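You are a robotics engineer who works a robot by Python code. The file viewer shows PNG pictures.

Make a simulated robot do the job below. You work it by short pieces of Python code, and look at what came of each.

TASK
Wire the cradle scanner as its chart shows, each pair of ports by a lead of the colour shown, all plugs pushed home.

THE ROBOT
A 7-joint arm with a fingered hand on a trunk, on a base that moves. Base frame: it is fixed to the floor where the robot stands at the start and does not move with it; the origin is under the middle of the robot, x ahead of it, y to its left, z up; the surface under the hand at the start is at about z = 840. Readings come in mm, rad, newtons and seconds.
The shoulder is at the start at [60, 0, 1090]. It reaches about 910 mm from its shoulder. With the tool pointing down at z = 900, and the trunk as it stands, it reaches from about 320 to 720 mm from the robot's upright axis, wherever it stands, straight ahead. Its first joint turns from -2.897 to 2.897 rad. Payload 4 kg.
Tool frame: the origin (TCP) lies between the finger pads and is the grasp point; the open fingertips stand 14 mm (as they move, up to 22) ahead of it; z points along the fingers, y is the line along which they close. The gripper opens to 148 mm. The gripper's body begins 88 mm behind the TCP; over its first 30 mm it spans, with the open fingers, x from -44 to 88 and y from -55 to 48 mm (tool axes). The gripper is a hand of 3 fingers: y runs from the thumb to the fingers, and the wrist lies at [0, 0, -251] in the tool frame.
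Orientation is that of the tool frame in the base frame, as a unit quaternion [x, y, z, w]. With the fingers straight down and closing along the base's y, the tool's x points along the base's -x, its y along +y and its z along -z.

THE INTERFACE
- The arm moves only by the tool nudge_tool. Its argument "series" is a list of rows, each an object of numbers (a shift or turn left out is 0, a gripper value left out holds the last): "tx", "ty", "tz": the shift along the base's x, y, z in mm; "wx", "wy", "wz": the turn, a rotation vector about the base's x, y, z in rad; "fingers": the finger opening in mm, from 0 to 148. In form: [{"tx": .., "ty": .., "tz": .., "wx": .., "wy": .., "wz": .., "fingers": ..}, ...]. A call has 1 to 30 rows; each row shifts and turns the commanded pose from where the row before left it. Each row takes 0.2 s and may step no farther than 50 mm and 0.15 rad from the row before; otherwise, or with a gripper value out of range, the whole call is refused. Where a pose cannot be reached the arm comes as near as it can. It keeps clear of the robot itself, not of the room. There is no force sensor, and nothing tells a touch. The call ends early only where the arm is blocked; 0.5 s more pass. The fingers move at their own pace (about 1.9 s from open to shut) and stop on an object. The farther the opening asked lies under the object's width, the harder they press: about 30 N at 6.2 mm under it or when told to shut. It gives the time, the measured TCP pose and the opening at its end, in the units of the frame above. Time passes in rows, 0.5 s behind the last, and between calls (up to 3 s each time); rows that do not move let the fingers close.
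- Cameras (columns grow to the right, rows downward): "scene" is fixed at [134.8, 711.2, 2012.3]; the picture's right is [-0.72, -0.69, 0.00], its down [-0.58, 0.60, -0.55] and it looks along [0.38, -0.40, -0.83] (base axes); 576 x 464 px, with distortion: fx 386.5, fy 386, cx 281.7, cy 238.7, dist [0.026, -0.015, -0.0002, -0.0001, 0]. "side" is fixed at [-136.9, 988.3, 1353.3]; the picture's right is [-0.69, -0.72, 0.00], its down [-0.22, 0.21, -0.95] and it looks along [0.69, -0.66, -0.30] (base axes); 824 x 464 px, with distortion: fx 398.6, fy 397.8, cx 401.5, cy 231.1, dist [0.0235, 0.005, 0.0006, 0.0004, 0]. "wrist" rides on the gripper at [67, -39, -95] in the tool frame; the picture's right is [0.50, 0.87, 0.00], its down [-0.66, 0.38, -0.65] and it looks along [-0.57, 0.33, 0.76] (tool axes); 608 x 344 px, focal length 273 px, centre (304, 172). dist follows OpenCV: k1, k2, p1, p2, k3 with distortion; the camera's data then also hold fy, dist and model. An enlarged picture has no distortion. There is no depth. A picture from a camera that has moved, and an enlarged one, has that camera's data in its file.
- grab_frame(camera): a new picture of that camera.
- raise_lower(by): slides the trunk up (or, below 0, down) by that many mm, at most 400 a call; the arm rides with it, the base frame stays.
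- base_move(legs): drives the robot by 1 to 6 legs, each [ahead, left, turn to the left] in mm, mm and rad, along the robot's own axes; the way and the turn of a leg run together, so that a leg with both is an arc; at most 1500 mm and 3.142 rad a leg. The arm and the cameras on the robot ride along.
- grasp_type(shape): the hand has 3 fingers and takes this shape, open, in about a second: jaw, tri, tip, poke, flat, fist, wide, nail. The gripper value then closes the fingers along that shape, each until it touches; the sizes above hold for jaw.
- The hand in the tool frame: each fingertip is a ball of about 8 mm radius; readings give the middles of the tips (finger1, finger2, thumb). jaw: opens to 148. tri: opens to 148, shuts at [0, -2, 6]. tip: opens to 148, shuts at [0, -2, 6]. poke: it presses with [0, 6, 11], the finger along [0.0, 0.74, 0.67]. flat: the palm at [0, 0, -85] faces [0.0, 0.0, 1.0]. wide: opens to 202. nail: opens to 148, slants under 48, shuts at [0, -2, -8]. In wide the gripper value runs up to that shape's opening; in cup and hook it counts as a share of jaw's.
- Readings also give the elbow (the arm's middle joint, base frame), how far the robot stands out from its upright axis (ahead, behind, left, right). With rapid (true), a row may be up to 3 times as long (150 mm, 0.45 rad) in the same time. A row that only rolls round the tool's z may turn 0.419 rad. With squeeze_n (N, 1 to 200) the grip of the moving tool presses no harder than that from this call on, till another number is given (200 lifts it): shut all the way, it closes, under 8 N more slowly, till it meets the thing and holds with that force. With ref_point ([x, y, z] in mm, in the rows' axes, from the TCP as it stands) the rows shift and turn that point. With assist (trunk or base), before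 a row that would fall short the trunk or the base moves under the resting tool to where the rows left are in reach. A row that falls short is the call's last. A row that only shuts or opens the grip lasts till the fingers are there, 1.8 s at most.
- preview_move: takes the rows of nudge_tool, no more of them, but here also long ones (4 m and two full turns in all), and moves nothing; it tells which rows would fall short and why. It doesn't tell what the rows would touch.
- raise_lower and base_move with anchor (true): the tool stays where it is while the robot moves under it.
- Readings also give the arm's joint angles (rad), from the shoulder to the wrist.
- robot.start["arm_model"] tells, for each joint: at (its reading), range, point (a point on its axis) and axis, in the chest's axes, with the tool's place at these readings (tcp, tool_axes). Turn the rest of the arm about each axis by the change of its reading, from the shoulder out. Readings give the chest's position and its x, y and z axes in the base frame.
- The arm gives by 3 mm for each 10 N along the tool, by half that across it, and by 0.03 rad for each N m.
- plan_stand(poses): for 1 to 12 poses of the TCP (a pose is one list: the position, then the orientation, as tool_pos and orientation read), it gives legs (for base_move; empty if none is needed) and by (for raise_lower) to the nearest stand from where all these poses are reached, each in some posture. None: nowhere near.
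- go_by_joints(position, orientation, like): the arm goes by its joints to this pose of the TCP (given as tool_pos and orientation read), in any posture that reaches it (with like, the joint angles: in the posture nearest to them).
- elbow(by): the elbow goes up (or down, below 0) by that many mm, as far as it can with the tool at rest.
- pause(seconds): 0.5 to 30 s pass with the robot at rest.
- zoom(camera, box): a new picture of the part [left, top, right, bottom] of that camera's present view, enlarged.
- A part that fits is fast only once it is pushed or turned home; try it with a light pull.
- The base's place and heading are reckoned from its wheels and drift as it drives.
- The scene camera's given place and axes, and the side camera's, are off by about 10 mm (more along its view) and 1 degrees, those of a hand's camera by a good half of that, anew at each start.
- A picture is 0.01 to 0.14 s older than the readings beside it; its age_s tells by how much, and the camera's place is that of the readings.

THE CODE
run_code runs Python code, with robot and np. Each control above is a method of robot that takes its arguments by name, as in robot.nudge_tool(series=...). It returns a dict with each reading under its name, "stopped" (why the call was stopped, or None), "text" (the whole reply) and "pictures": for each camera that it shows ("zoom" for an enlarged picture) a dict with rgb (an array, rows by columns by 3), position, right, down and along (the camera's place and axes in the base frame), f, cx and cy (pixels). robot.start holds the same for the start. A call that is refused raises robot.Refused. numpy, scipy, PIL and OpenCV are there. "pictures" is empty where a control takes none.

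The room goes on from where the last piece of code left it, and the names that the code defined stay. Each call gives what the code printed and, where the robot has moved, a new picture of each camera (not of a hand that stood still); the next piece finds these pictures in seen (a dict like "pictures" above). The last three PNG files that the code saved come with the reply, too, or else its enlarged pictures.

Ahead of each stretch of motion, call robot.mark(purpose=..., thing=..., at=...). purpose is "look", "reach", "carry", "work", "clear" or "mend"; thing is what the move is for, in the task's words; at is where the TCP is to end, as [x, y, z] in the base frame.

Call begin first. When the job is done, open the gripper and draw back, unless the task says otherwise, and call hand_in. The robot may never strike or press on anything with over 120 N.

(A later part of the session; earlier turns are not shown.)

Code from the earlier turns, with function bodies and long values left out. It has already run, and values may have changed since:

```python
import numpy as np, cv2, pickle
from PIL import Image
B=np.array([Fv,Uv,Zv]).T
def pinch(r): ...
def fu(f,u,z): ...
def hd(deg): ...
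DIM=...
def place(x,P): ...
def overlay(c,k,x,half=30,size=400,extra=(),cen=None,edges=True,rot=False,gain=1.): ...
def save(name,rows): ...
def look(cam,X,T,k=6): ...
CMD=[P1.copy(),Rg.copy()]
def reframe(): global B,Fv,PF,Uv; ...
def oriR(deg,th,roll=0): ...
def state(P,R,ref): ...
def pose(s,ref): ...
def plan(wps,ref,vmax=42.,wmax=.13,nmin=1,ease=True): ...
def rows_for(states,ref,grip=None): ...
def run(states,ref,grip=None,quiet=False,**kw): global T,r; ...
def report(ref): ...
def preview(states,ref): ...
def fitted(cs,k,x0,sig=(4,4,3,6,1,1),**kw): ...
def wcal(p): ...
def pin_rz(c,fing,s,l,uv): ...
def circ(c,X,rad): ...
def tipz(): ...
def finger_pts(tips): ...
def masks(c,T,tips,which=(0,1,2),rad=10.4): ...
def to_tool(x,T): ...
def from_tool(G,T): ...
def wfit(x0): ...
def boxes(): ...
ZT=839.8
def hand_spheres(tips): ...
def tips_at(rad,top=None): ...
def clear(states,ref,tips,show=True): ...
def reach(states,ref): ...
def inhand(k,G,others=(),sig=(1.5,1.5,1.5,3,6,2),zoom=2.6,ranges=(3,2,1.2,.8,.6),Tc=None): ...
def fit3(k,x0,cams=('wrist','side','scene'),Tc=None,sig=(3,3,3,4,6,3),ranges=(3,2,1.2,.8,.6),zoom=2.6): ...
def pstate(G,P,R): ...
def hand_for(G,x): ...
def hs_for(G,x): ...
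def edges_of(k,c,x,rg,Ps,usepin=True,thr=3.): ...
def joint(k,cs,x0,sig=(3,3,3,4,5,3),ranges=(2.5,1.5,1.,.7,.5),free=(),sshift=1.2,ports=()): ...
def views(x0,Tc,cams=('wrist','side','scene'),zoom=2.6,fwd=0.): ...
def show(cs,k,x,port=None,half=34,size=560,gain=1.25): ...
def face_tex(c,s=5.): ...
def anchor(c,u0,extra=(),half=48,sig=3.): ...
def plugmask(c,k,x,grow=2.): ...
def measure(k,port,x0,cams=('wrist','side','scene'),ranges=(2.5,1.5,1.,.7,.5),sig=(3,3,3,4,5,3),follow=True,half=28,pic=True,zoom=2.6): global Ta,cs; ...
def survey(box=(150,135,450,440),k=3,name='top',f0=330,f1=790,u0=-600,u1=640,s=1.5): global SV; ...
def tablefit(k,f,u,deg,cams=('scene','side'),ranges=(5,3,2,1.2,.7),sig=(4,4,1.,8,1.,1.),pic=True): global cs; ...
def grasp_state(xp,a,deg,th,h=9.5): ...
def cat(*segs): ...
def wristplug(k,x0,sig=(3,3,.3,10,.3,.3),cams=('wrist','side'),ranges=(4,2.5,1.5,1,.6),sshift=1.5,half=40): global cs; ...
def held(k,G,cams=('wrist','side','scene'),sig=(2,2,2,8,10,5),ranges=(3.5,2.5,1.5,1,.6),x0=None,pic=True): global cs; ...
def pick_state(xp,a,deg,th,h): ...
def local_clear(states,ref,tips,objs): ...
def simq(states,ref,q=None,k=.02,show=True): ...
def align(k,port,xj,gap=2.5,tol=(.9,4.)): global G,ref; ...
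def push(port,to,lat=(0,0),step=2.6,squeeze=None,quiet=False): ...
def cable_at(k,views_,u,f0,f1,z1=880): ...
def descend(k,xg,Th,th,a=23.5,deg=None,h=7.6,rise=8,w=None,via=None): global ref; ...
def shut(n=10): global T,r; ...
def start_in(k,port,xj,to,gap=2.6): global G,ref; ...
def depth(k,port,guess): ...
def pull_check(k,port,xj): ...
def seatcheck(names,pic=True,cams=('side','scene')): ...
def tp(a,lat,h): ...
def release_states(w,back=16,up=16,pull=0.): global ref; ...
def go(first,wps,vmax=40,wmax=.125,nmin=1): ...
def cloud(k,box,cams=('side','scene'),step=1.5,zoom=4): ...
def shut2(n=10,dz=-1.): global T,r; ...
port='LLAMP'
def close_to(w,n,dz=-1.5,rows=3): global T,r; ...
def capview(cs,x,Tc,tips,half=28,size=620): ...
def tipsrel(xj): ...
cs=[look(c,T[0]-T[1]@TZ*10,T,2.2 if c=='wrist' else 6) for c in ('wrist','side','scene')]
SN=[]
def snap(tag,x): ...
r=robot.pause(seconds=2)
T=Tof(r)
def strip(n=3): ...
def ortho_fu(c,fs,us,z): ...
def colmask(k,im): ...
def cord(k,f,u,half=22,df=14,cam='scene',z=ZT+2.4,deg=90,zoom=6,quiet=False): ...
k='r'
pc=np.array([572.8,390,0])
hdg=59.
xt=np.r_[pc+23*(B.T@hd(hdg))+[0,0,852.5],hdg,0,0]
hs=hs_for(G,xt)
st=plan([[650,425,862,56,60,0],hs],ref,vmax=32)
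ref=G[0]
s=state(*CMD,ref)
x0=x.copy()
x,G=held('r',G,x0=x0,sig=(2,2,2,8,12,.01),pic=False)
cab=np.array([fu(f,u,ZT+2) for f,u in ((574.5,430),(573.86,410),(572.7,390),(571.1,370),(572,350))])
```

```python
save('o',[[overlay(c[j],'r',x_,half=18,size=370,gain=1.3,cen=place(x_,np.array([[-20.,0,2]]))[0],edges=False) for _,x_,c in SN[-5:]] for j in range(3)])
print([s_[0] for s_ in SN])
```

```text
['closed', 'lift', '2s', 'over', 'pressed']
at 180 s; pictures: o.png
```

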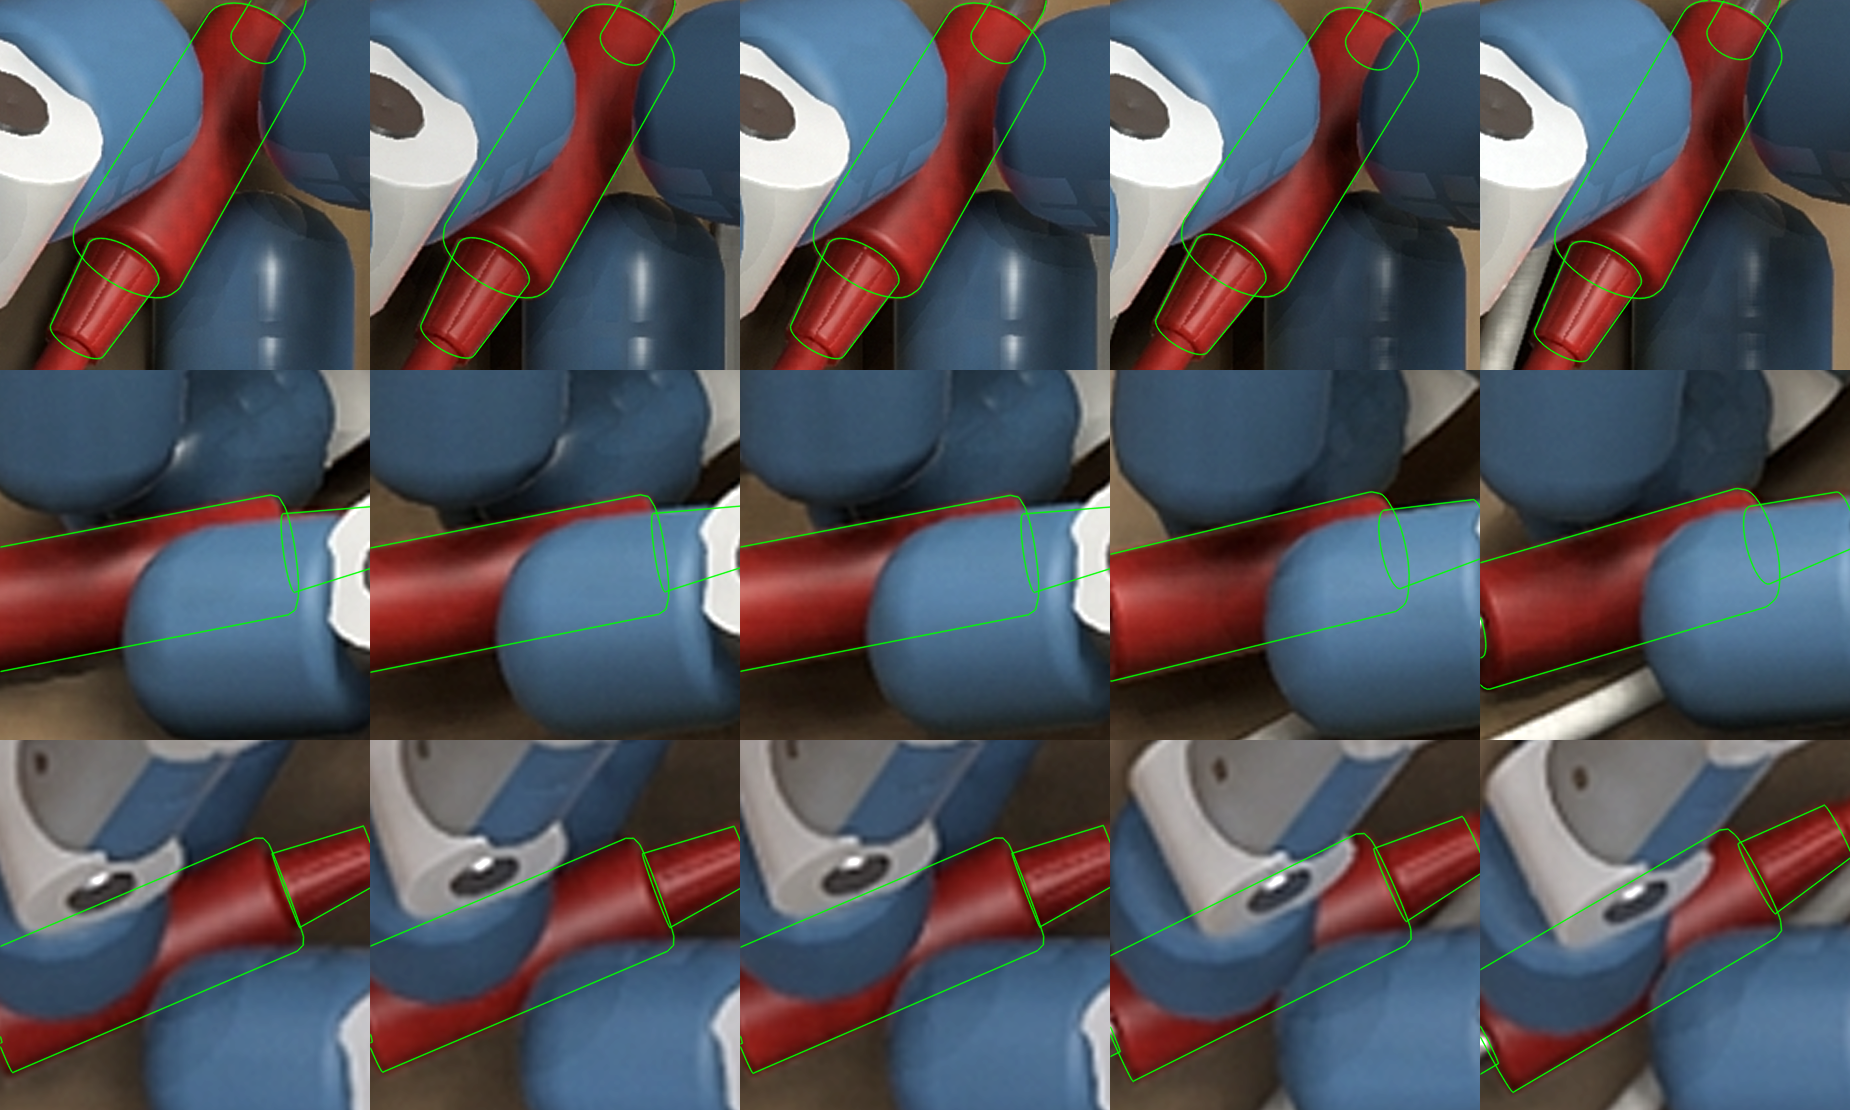

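```python
xp=x.copy(); s=state(*CMD,G[0]); ref=G[0]
robot.mark(purpose='carry',thing='red plug to LEFT LAMP',at=list(pose(hs_for(G,np.r_[PF[port]-[20.5,0,0],0,0,0]),ref)[0]))
st=go([s+[0,0,1,0,0,0]],[s+[3,2,14,-1,0,0],[650,412,874,32,60,0]],vmax=28,wmax=.11); print(len(st))
run(st,ref,squeeze_n=4.5)
x,G=held('r',G,sig=(2,2,2,10,12,.01)); snap('half',x)
```

```text
8
t 181.9 cmd [650. 412. 874.  32.  60.   0.] meas-cmd [ 1.41  0.86 -0.47  0.07 -0.15  0.07] w 10.4 tips [[8.2, 4.6, 4.4], [-9.2, 8.3, 5.7], [0.2, -13.0, 5.2]] q [-0.64  0.76  0.18  2.11  0.06 -0.76  0.88] trunk 65.0
fit [650.14 416.07 874.66  38.32   2.25  -0.09] sd [0.14 0.14 0.14 0.49 0.61 0.01] handshift [0.02 1.65 0.32] {} [86, 66, 58] rms 0.28 ports []
change [-0.54  3.62  0.92  3.78  2.64  0.  ] tips in plug frame [[-14.3, 0.1, 17.7], [-21.5, -11.1, 5.8], [-20.8, 12.1, 3.9]]
at 182 s; pictures: scene, wrist, side, o.png
```

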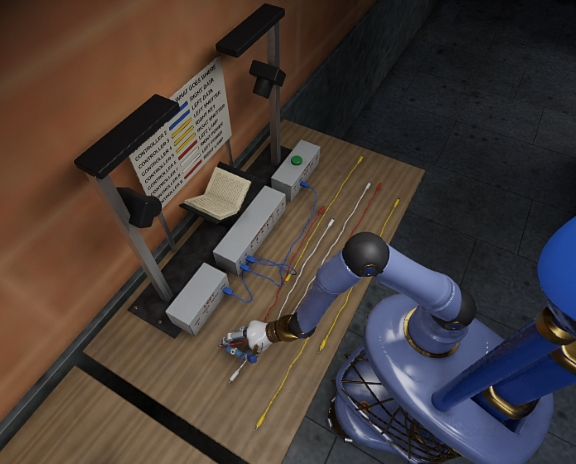

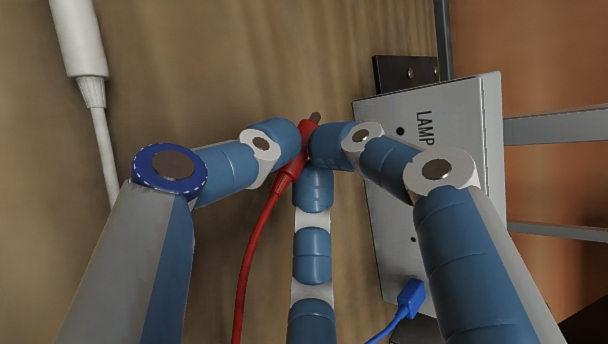

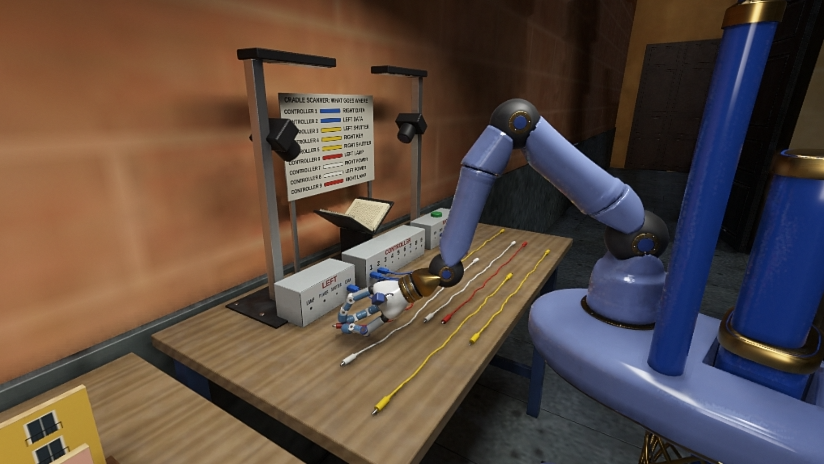

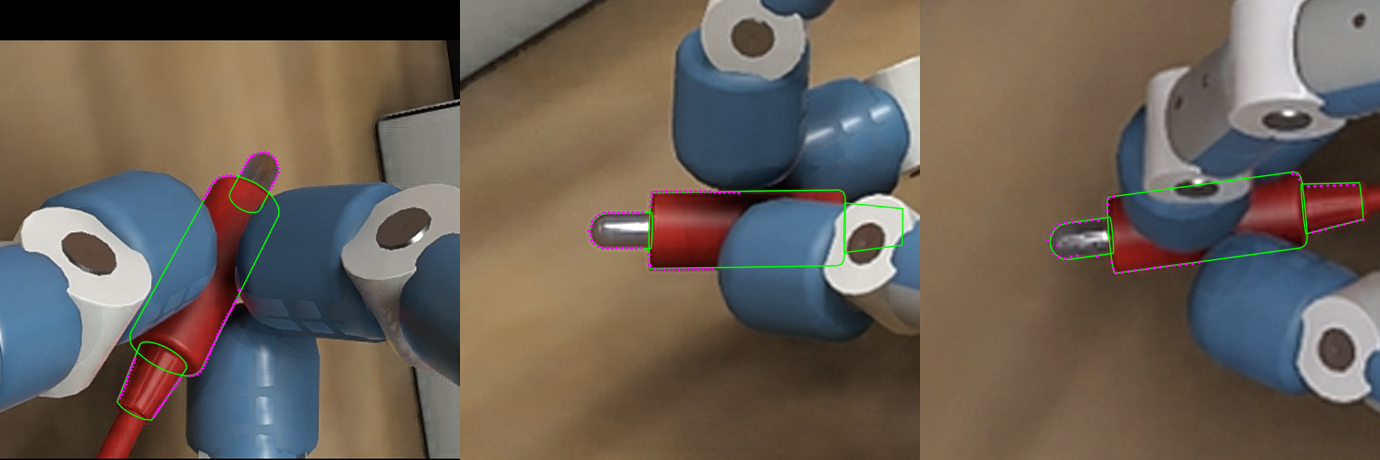

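```python
G=(to_tool(x,CMD)[0],G[1]); ref=G[0]
hs=hs_for(G,np.r_[PF[port]-[DIM[k]['Lp']+6,0,0],-2,0,0]); hs[5]=0; print(hs)
st=plan([[700,401,880,6,hs[4],0],hs],ref,vmax=30,wmax=.13)
print(len(st)); clear(st,ref,r['fingertips']); q=simq(st[::4]+[st[-1]],ref,k=0)
run(st,ref)
xj=measure(k,port,from_tool(G,CMD),sig=(3,3,3,8,8,.01),ranges=(3,2,1.5,1,.7,.5)); tipsrel(xj); snap('port',xj)
```

```text
[733.6  394.69 879.08  -8.24  57.6    0.  ]
8
clearance {}
[[29.95 59.72 -0.66  0.75  0.17  2.11  0.12 -0.76  0.87  0.  ]
 [ 2.85 57.6  -0.97  0.82 -0.02  1.82  1.01 -0.65  0.56  0.  ]
 [-8.24 57.6  -1.02  0.91 -0.06  1.61  1.41 -0.69  0.31  0.  ]]
t 184.1 cmd [733.6  394.69 879.08  -8.24  57.6    0.  ] meas-cmd [ 0.97 -0.91 -0.34  0.3  -0.18  0.11] w 10.5 tips [[11.3, 6.6, 5.8], [-10.9, 6.6, 5.1], [0.4, -14.1, 5.8]] q [-1.01  0.91 -0.05  1.61  1.4  -0.69  0.3 ] trunk 65.0
anchor [ 0.14  0.97 -0.38] sd [0.26 0.21 0.23] corr 1.00 2323
fit [736.52 393.94 881.47  -3.59   2.13   0.09] sd [1.63 1.65 1.78 7.58 7.73 0.01] handshift [ 0.05  0.07 -0.01] {} [6, 4, 3] rms 0.50 ports []
front-port [-12.58  -0.75   2.39] tip-port [-3.11 -1.34  2.74] hand-cmd [ 0.19  1.04 -0.39]
tips in plug frame [[-15.1, -0.4, 17.8], [-27.4, -10.6, 2.4], [-25.4, 12.9, 1.5]]
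at 184 s; pictures: scene, wrist, side, o.png
```

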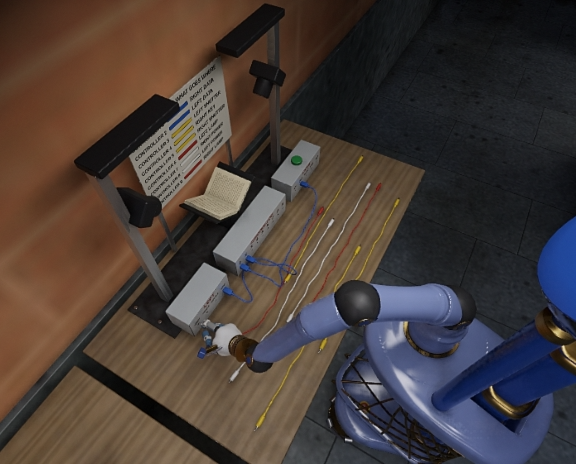

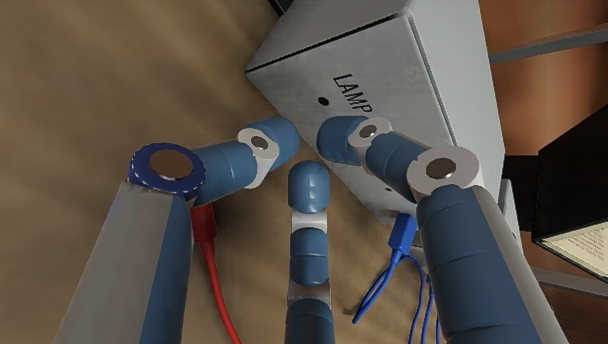

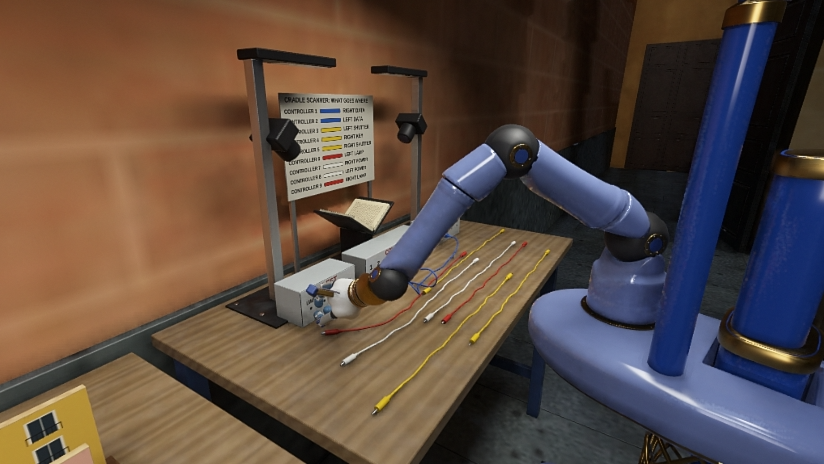

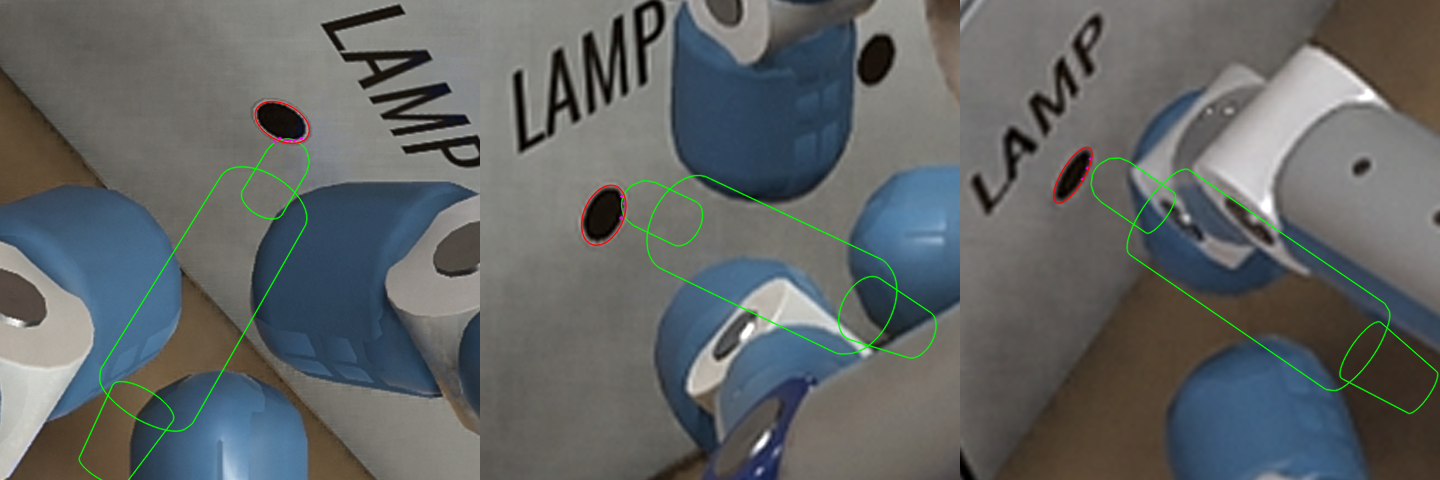

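```python
survey()
xr=tablefit('r',690,415,58,cams=('side',),sig=(10,10,.1,15,.2,.01),ranges=(14,7,3,1.2,.7),pic=True)
xrr=tablefit('r',629,-232,-85,pic=False)
```

```text
fit [684.8  417.81 845.58  46.06   0.    -0.  ] sd [0.2  0.2  0.1  0.6  0.2  0.01] handshift [0. 0. 0.] {} [129] rms 0.33 ports []
fit [ 627.26 -230.79  845.48  -89.05   -0.45    0.04] sd [0.21 0.47 0.34 0.56 0.75 1.  ] handshift [0. 0. 0.] {} [65, 46] rms 0.28 ports []
at 184 s; pictures: top.png, o.png
```

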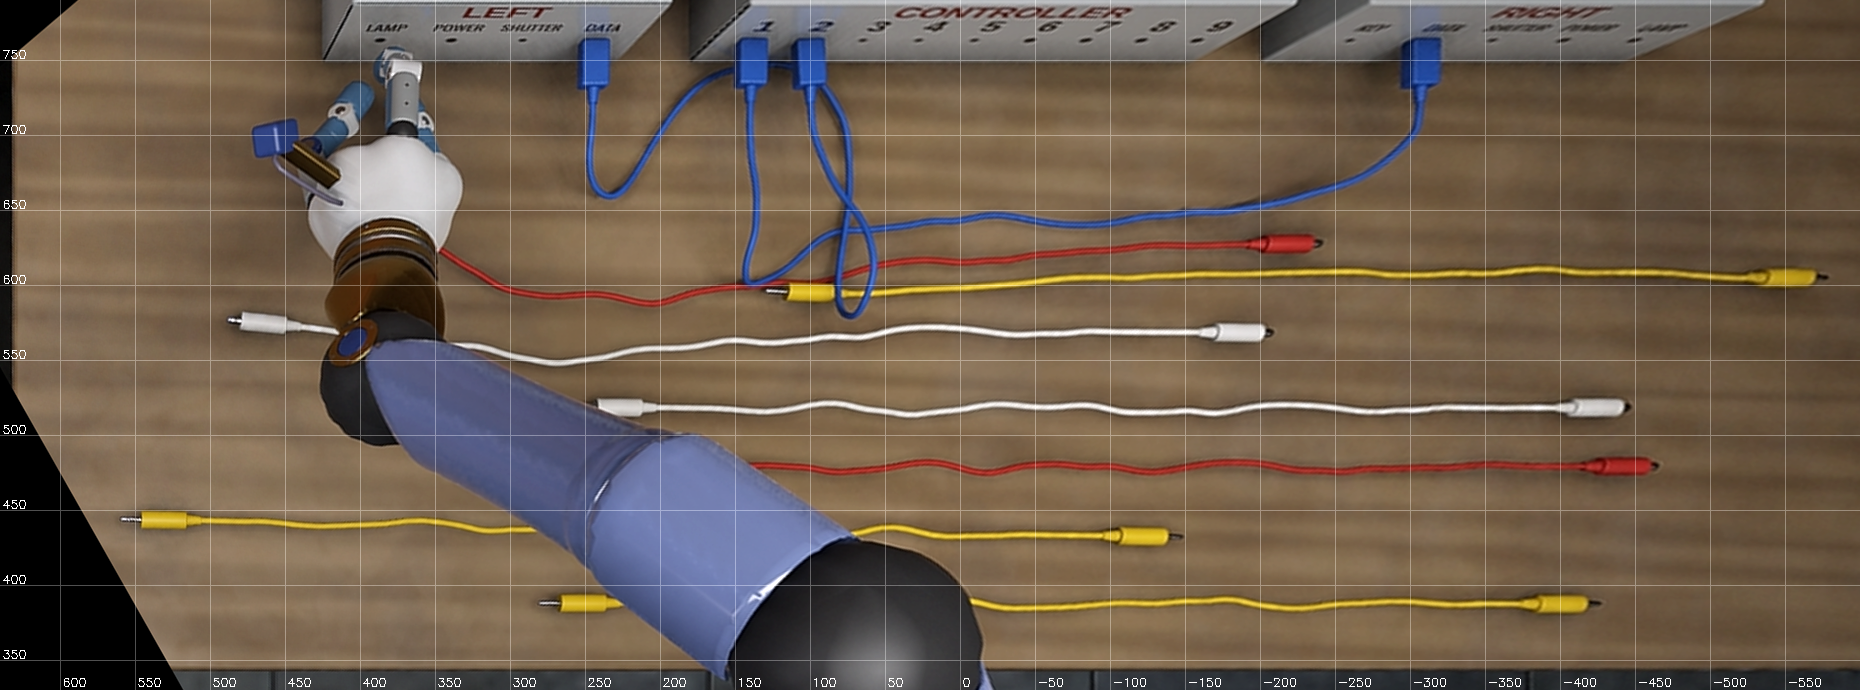

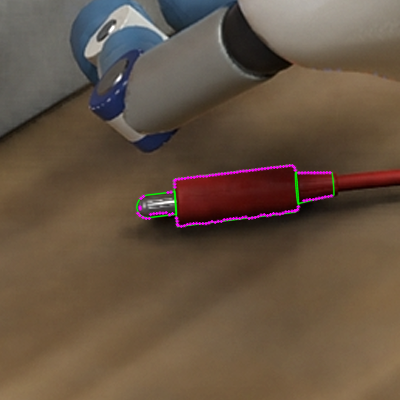

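```python
ref=pinch(17.5); s=state(*CMD,ref); TH=58
xr[2]=845.6; xr[4:]=0
gs=grasp_state(xr,23,xr[3],TH,7.4); print(s,gs)
st=plan([(s+gs)/2*[1,1,0,1,1,1]+[-3,0,878,0,0,0],gs+[0,0,13,0,0,0]],ref,vmax=25); print(len(st)); clear(st,ref,tips_at(17.5)); q=simq(st[::3]+[st[-1]],ref,k=0)
robot.mark(purpose='mend',thing='red plug (left end), dropped on the table',at=list(pose(gs,ref)[0]))
run(st,ref,grip=19)
x,Th=wristplug('r',xr,sig=(2,2,.2,4,.3,.01),cams=('wrist','side','scene'),half=40)
```

```text
[709.15 395.19 880.57  -8.24  57.6    0.  ] [668.84 401.25 847.2   46.06  58.     0.  ]
10
clearance {'box0': (19.9, 'tip0', 0), 'table': (11.8, 'dist1', 9)}
[[-6.2  57.62 -1.01  0.9  -0.06  1.64  1.34 -0.67  0.35  0.  ]
 [13.31 57.76 -0.89  0.81 -0.02  1.87  0.62 -0.6   0.75  0.  ]
 [35.14 57.92 -0.56  0.81  0.18  1.95 -0.12 -0.61  0.95  0.  ]
 [46.06 58.   -0.4   0.86  0.28  1.92 -0.48 -0.58  1.02  0.  ]
 [46.06 58.   -0.4   0.86  0.28  1.92 -0.48 -0.58  1.02  0.  ]]
t 186.6 cmd [668.84 401.25 860.2   46.06  58.     0.  ] meas-cmd [ 0.94  0.02  0.5   0.05  0.2  -0.15] w 18.1 tips [[14.2, 8.3, 5.9], [-15.0, 9.5, 6.2], [-0.1, -16.8, 6.3]] q [-0.38  0.86  0.32  1.93 -0.46 -0.57  0.98] trunk 65.0
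fit [684.87 417.77 845.48  46.22   0.    -0.  ] sd [0.14 0.13 0.11 0.25 0.27 0.01] handshift [-1.11  1.85  0.56] {} [97, 67, 61] rms 0.24 ports []
hand-cmd [-0.66  1.86  0.81] tips in plug frame [[-8.9, 1.8, 37.0], [-21.7, -13.9, 15.9], [-21.7, 16.4, 15.6]]
at 187 s; pictures: scene, wrist, side, o.png
```

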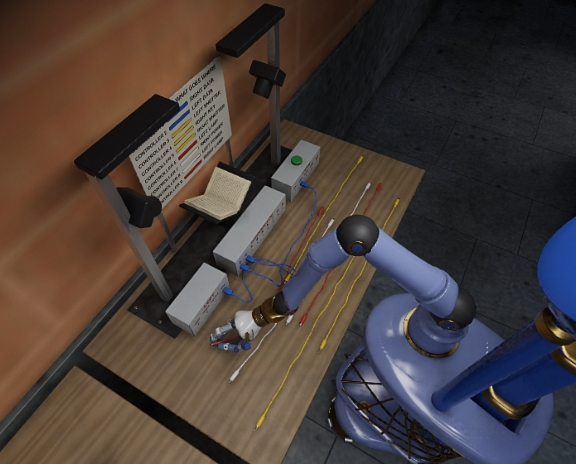

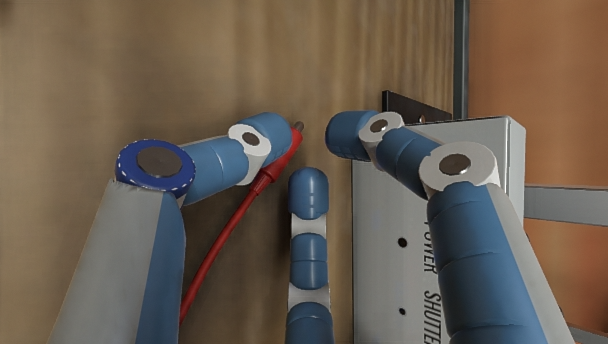

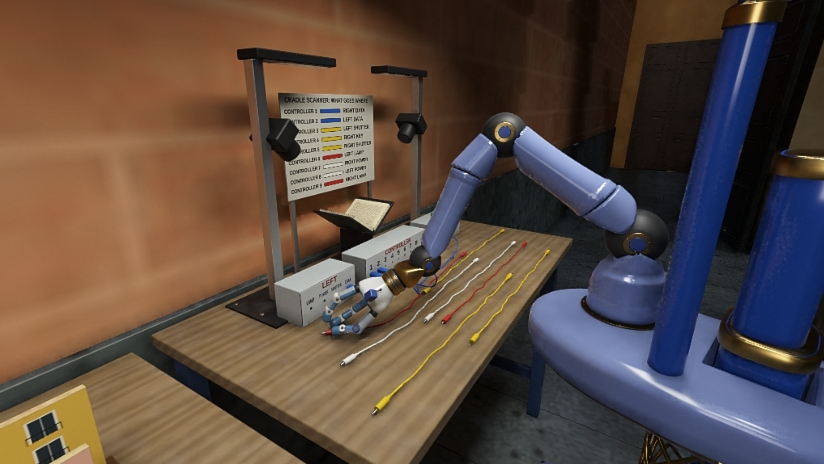

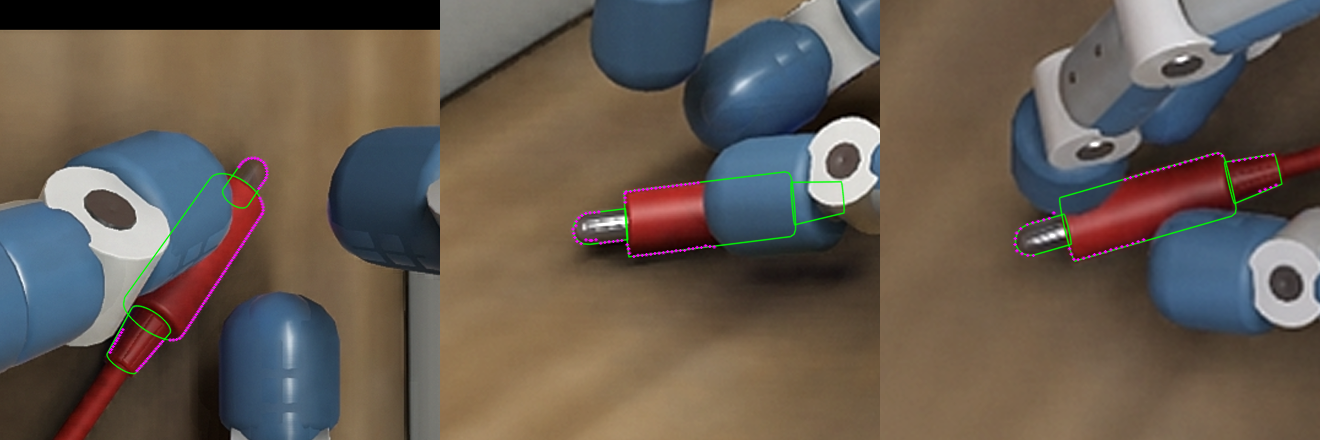

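```python
xr=x.copy(); xr[4:]=0
x,Th=descend('r',xr,Th,TH,a=23.5,rise=5,h=7.2,w=19)
close_to(8,2,-1.5,rows=3)
x,G=held('r',None,x0=x,sig=(2,2,2,8,10,.01)); snap('closed2',x)
```

```text
clearance {'table': (-2.0, 'dist1', 3)}
t 187.5 cmd [669.13 399.32 846.36  46.22  58.     0.  ] meas-cmd [ 0.36  1.11  2.35 -0.13  0.3  -0.17] w 18.3 tips [[14.2, 8.3, 5.9], [-15.0, 9.5, 6.2], [-0.1, -16.8, 6.3]] q [-0.37  0.9   0.31  1.92 -0.46 -0.6   0.97] trunk 65.0
fit [685.08 417.57 845.47  46.42   0.04  -0.  ] sd [0.9  0.89 0.2  0.38 0.43 0.01] handshift [-0.85  0.78  0.93] {} [121] rms 0.23 ports []
hand-cmd [-0.7   1.32  2.1 ] tips in plug frame [[-10.5, 0.3, 24.5], [-23.3, -15.4, 3.4], [-23.2, 14.9, 3.0]]
close: w 11.1 [[10.0, 5.6, 4.0], [-11.3, 7.7, 6.5], [-0.1, -12.9, 6.5]] radii [11.5 13.7 12.9] t 188.4
fit [685.69 417.49 845.36  46.92  -0.47   0.  ] sd [0.16 0.16 0.15 0.5  0.62 0.01] handshift [-0.04  0.89  0.66] {} [79, 67, 50] rms 0.26 ports []
change [ 0.61 -0.08 -0.1   0.5  -0.51  0.  ] tips in plug frame [[-15.0, 0.6, 18.9], [-22.1, -11.7, 2.8], [-22.1, 11.7, 2.2]]
at 188 s; pictures: scene, wrist, side, o.png
```

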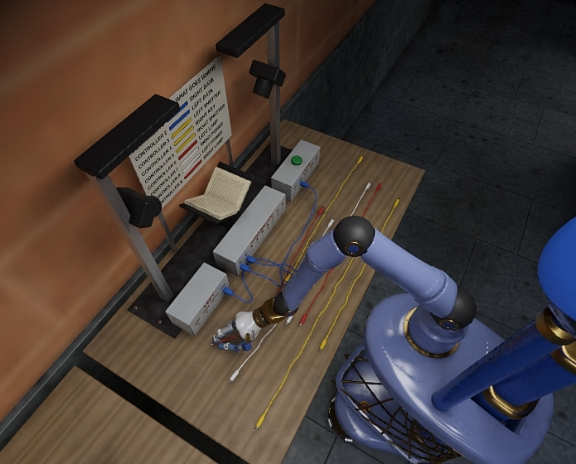

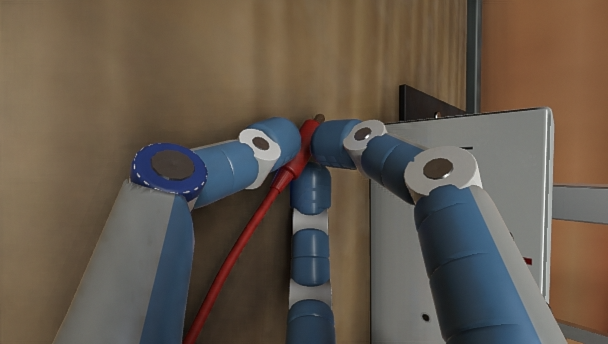

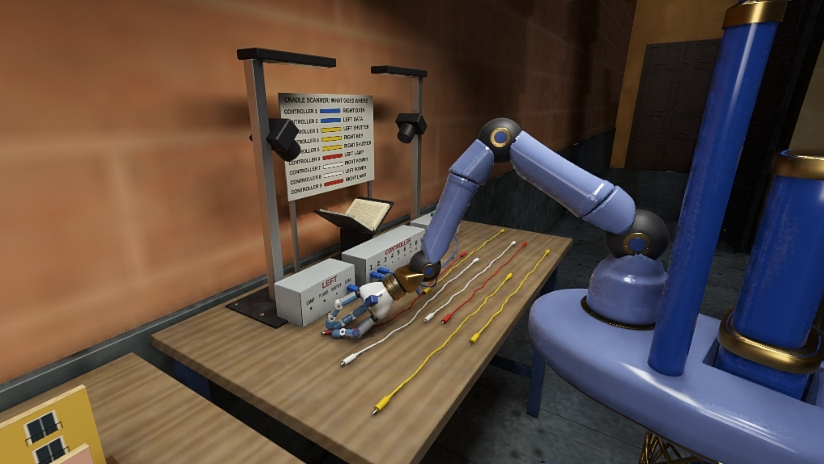

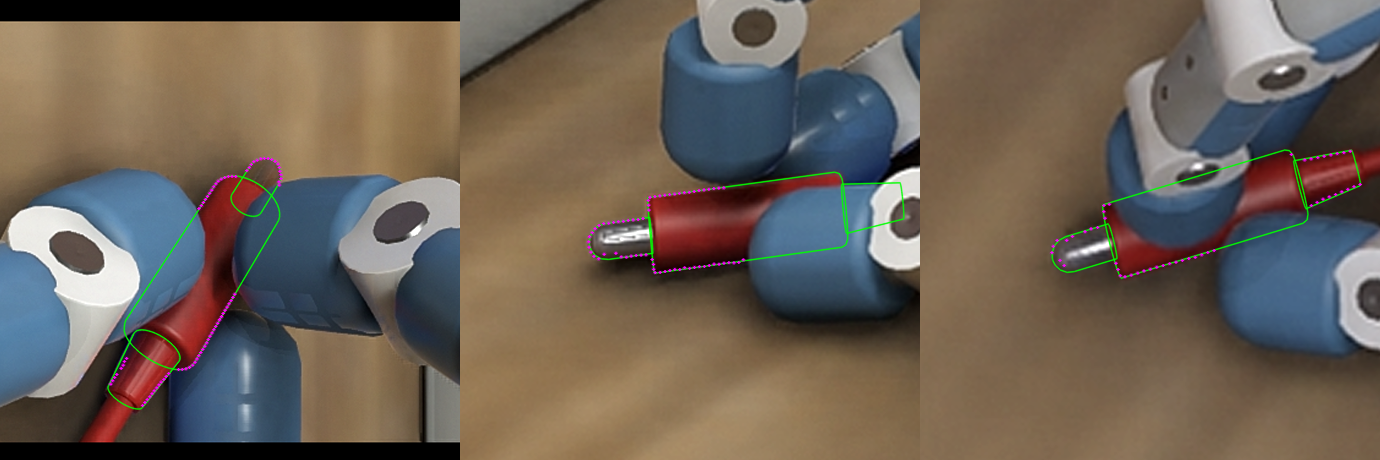

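```python
ref=G[0]; s=state(*CMD,ref)
hs=hs_for(G,np.r_[PF[port]-[DIM[k]['Lp']+5,0,0]+[0,-3,1.2],-5,0,0]); hs[5]=0; print(s,hs)
st=plan([s+[3,-1,14,-4,0,0],[714,398,879,12,hs[4],0],hs],ref,vmax=34,wmax=.14)
print(len(st)); clear(st,ref,r['fingertips'])
robot.mark(purpose='carry',thing='red plug to LEFT LAMP',at=list(pose(hs,ref)[0]))
run(st,ref,squeeze_n=4.5)
xj=measure(k,port,from_tool(G,CMD)+[0,2,-1,4,0,0],sig=(3,3,3,8,8,.01),ranges=(3,2,1.5,1,.7,.5)); tipsrel(xj); snap('port2',xj)
```

```text
[685.85 416.32 844.05  46.22  58.     0.  ] [734.6  391.69 880.28  -5.72  58.43   0.  ]
10
clearance {'table': (6.0, 'dist1', 0)}
t 190.9 cmd [734.6  391.69 880.28  -5.72  58.43   0.  ] meas-cmd [-0.77  1.27  0.37  0.03 -0.07  0.13] w 7.9 tips [[6.1, 2.3, 3.5], [-10.8, 7.5, 5.5], [-0.1, -12.9, 6.5]] q [-1.04  0.91 -0.1   1.64  1.32 -0.65  0.39] trunk 65.0
anchor [-1.02  1.96 -0.35] sd [0.27 0.21 0.23] corr 0.99 2327
fit [734.85 395.02 880.52   0.1    8.86  -0.01] sd [0.23 0.19 0.23 0.52 0.73 0.01] handshift [ 0.05 -0.13  0.16] {} [83, 25, 38] rms 0.33 ports []
front-port [-14.25   0.33   1.43] tip-port [-4.86  0.34  2.9 ] hand-cmd [-0.97  1.83 -0.19]
tips in plug frame [[-16.6, 1.7, 17.2], [-24.1, -10.7, 6.9], [-21.7, 12.2, 5.2]]
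at 194 s; pictures: scene, wrist, side, o.png
```

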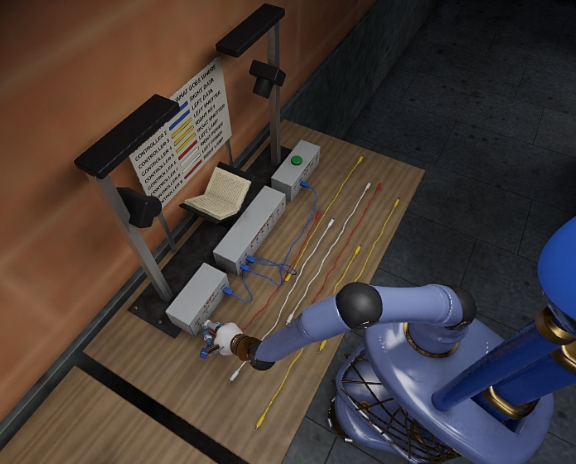

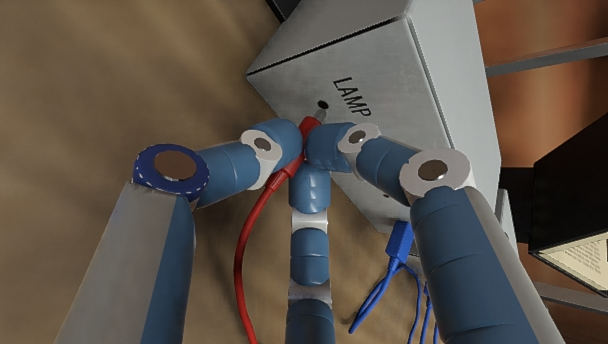

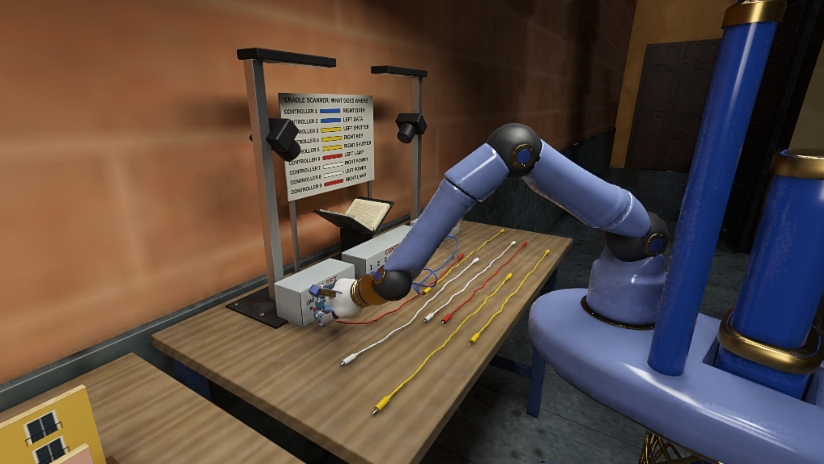

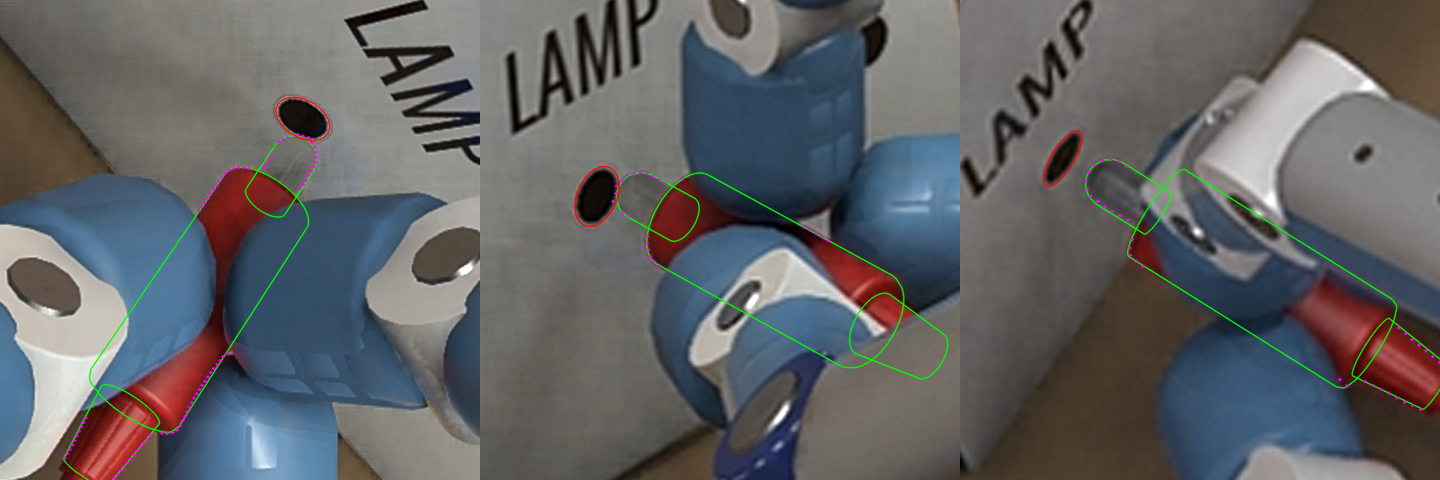

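```python
p=robot.grab_frame(camera='wrist'); print(p['text'][:300])
Image.fromarray(p['pictures']['wrist']['rgb']).resize((1216,688)).save('w.png')
xj2=measure(k,port,xj,sig=(3,3,3,8,8,.01),ranges=(3,2,1.5,1,.7,.5)); tipsrel(xj2)
```

```text
taken
anchor [-0.99  1.9  -0.27] sd [0.29 0.23 0.23] corr 1.00 2074
fit [735.83 394.48 881.3   -1.96  10.14  -0.01] sd [0.97 0.93 1.18 6.34 7.15 0.01] handshift [ 0.01  0.11 -0.08] {} [7, 6, 3] rms 0.47 ports []
front-port [-13.27  -0.21   2.22] tip-port [-3.92 -0.53  3.89] hand-cmd [-0.98  2.01 -0.36]
tips in plug frame [[-17.4, 1.7, 16.8], [-24.7, -10.9, 6.6], [-23.1, 12.0, 5.0]]
at 195 s; pictures: w.png, o.png
```

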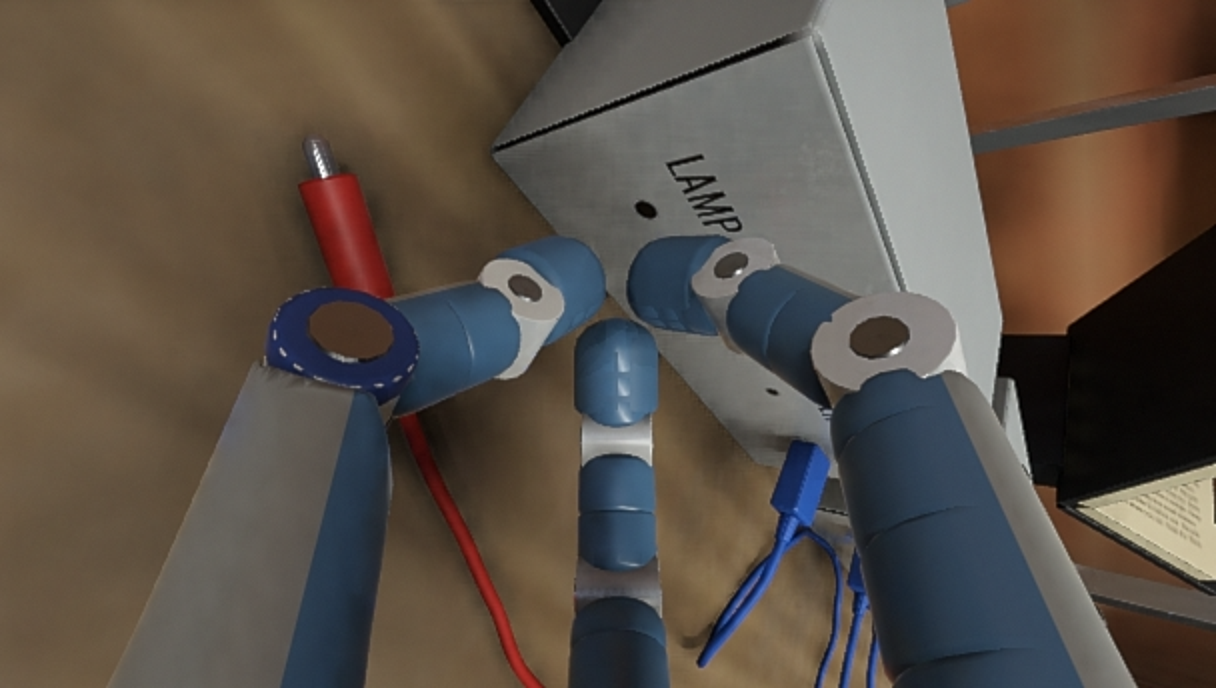

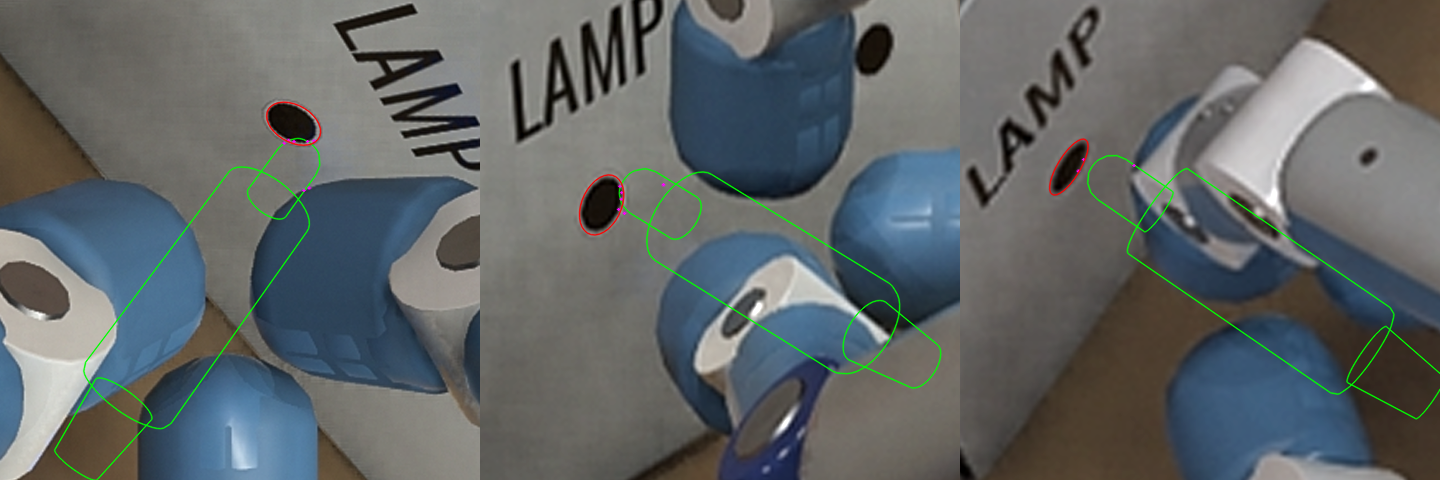

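```python
pts,cc=cloud('b',(590,715,-290,-20,840.5,890),step=1.2,zoom=6)
for u0 in range(-290,-20,12):
    m=pts[(pts[:,1]>=u0)&(pts[:,1]<u0+12)]
    if len(m): print(u0,len(m),m.mean(0).round(1)-[0,0,ZT],m.std(0).round(1))
a=look('side',fu(680,130,860),T,5); b=look('scene',fu(680,130,860),T,4)
Image.fromarray(np.clip(cv2.resize(a['rgb'],None,fx=1.8,fy=1.8,interpolation=cv2.INTER_CUBIC)*1.3,0,255).astype(np.uint8)).save('a.png')
tag,x_,c_=SN[-1]
Image.fromarray(np.hstack([overlay(c,'r',None,half=75,size=620,gain=1.3,cen=place(x_,np.array([[-45.,0,-5]]))[0]) for c in c_[1:]])).save('b.png')
```

```text
-290 352 [ 696.4 -280.6   24.8] [13.2  2.7 16. ]
-278 686 [ 687.2 -272.1   28.7] [13.3  3.5 12.4]
-266 587 [ 671.6 -259.5   26.4] [3.1 3.4 8.4]
-254 490 [ 664.9 -247.4   28.1] [2.1 3.5 7.1]
-242 566 [ 659.8 -235.2   28.5] [1.8 3.4 8.8]
-230 636 [ 655.7 -223.4   28.5] [ 2.   3.4 11.1]
-218 472 [ 652.4 -211.8   25.8] [ 2.   3.4 12. ]
-206 328 [ 650.2 -199.7   18.5] [2.  3.5 6.9]
-194 292 [ 649.2 -187.8   13.2] [1.9 3.4 4.9]
-182 259 [ 647.5 -175.4   11.6] [1.8 3.4 3.9]
-170 195 [ 647.3 -163.7    9.1] [1.9 3.5 3.3]
-158 219 [ 647.6 -151.4    6.5] [1.6 3.4 3.2]
-146 202 [ 646.3 -139.7    5.9] [1.6 3.4 3.1]
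-134 182 [ 645.6 -127.5    4.8] [1.4 3.4 2.7]
-122 191 [ 644.  -115.3    4.3] [1.5 3.4 2.6]
-110 172 [ 641.5 -103.7    4.2] [1.4 3.4 2.7]
-98 131 [640.3 -91.6   3.2] [1.3 3.3 2.1]
-86 93 [640.3 -79.3   2.4] [1.2 3.4 1.6]
-74 81 [640.8 -67.4   2.1] [1.2 3.5 1.3]
-62 85 [642.5 -55.2   2. ] [1.4 3.3 1.2]
-50 88 [644.8 -43.5   1.9] [1.4 3.4 1.1]
-38 94 [646.4 -31.1   2.4] [1.3 3.6 1.4]
-26 56 [646.5 -22.9   3.9] [1.2 1.3 2.5]
at 195 s; pictures: a.png, b.png
```

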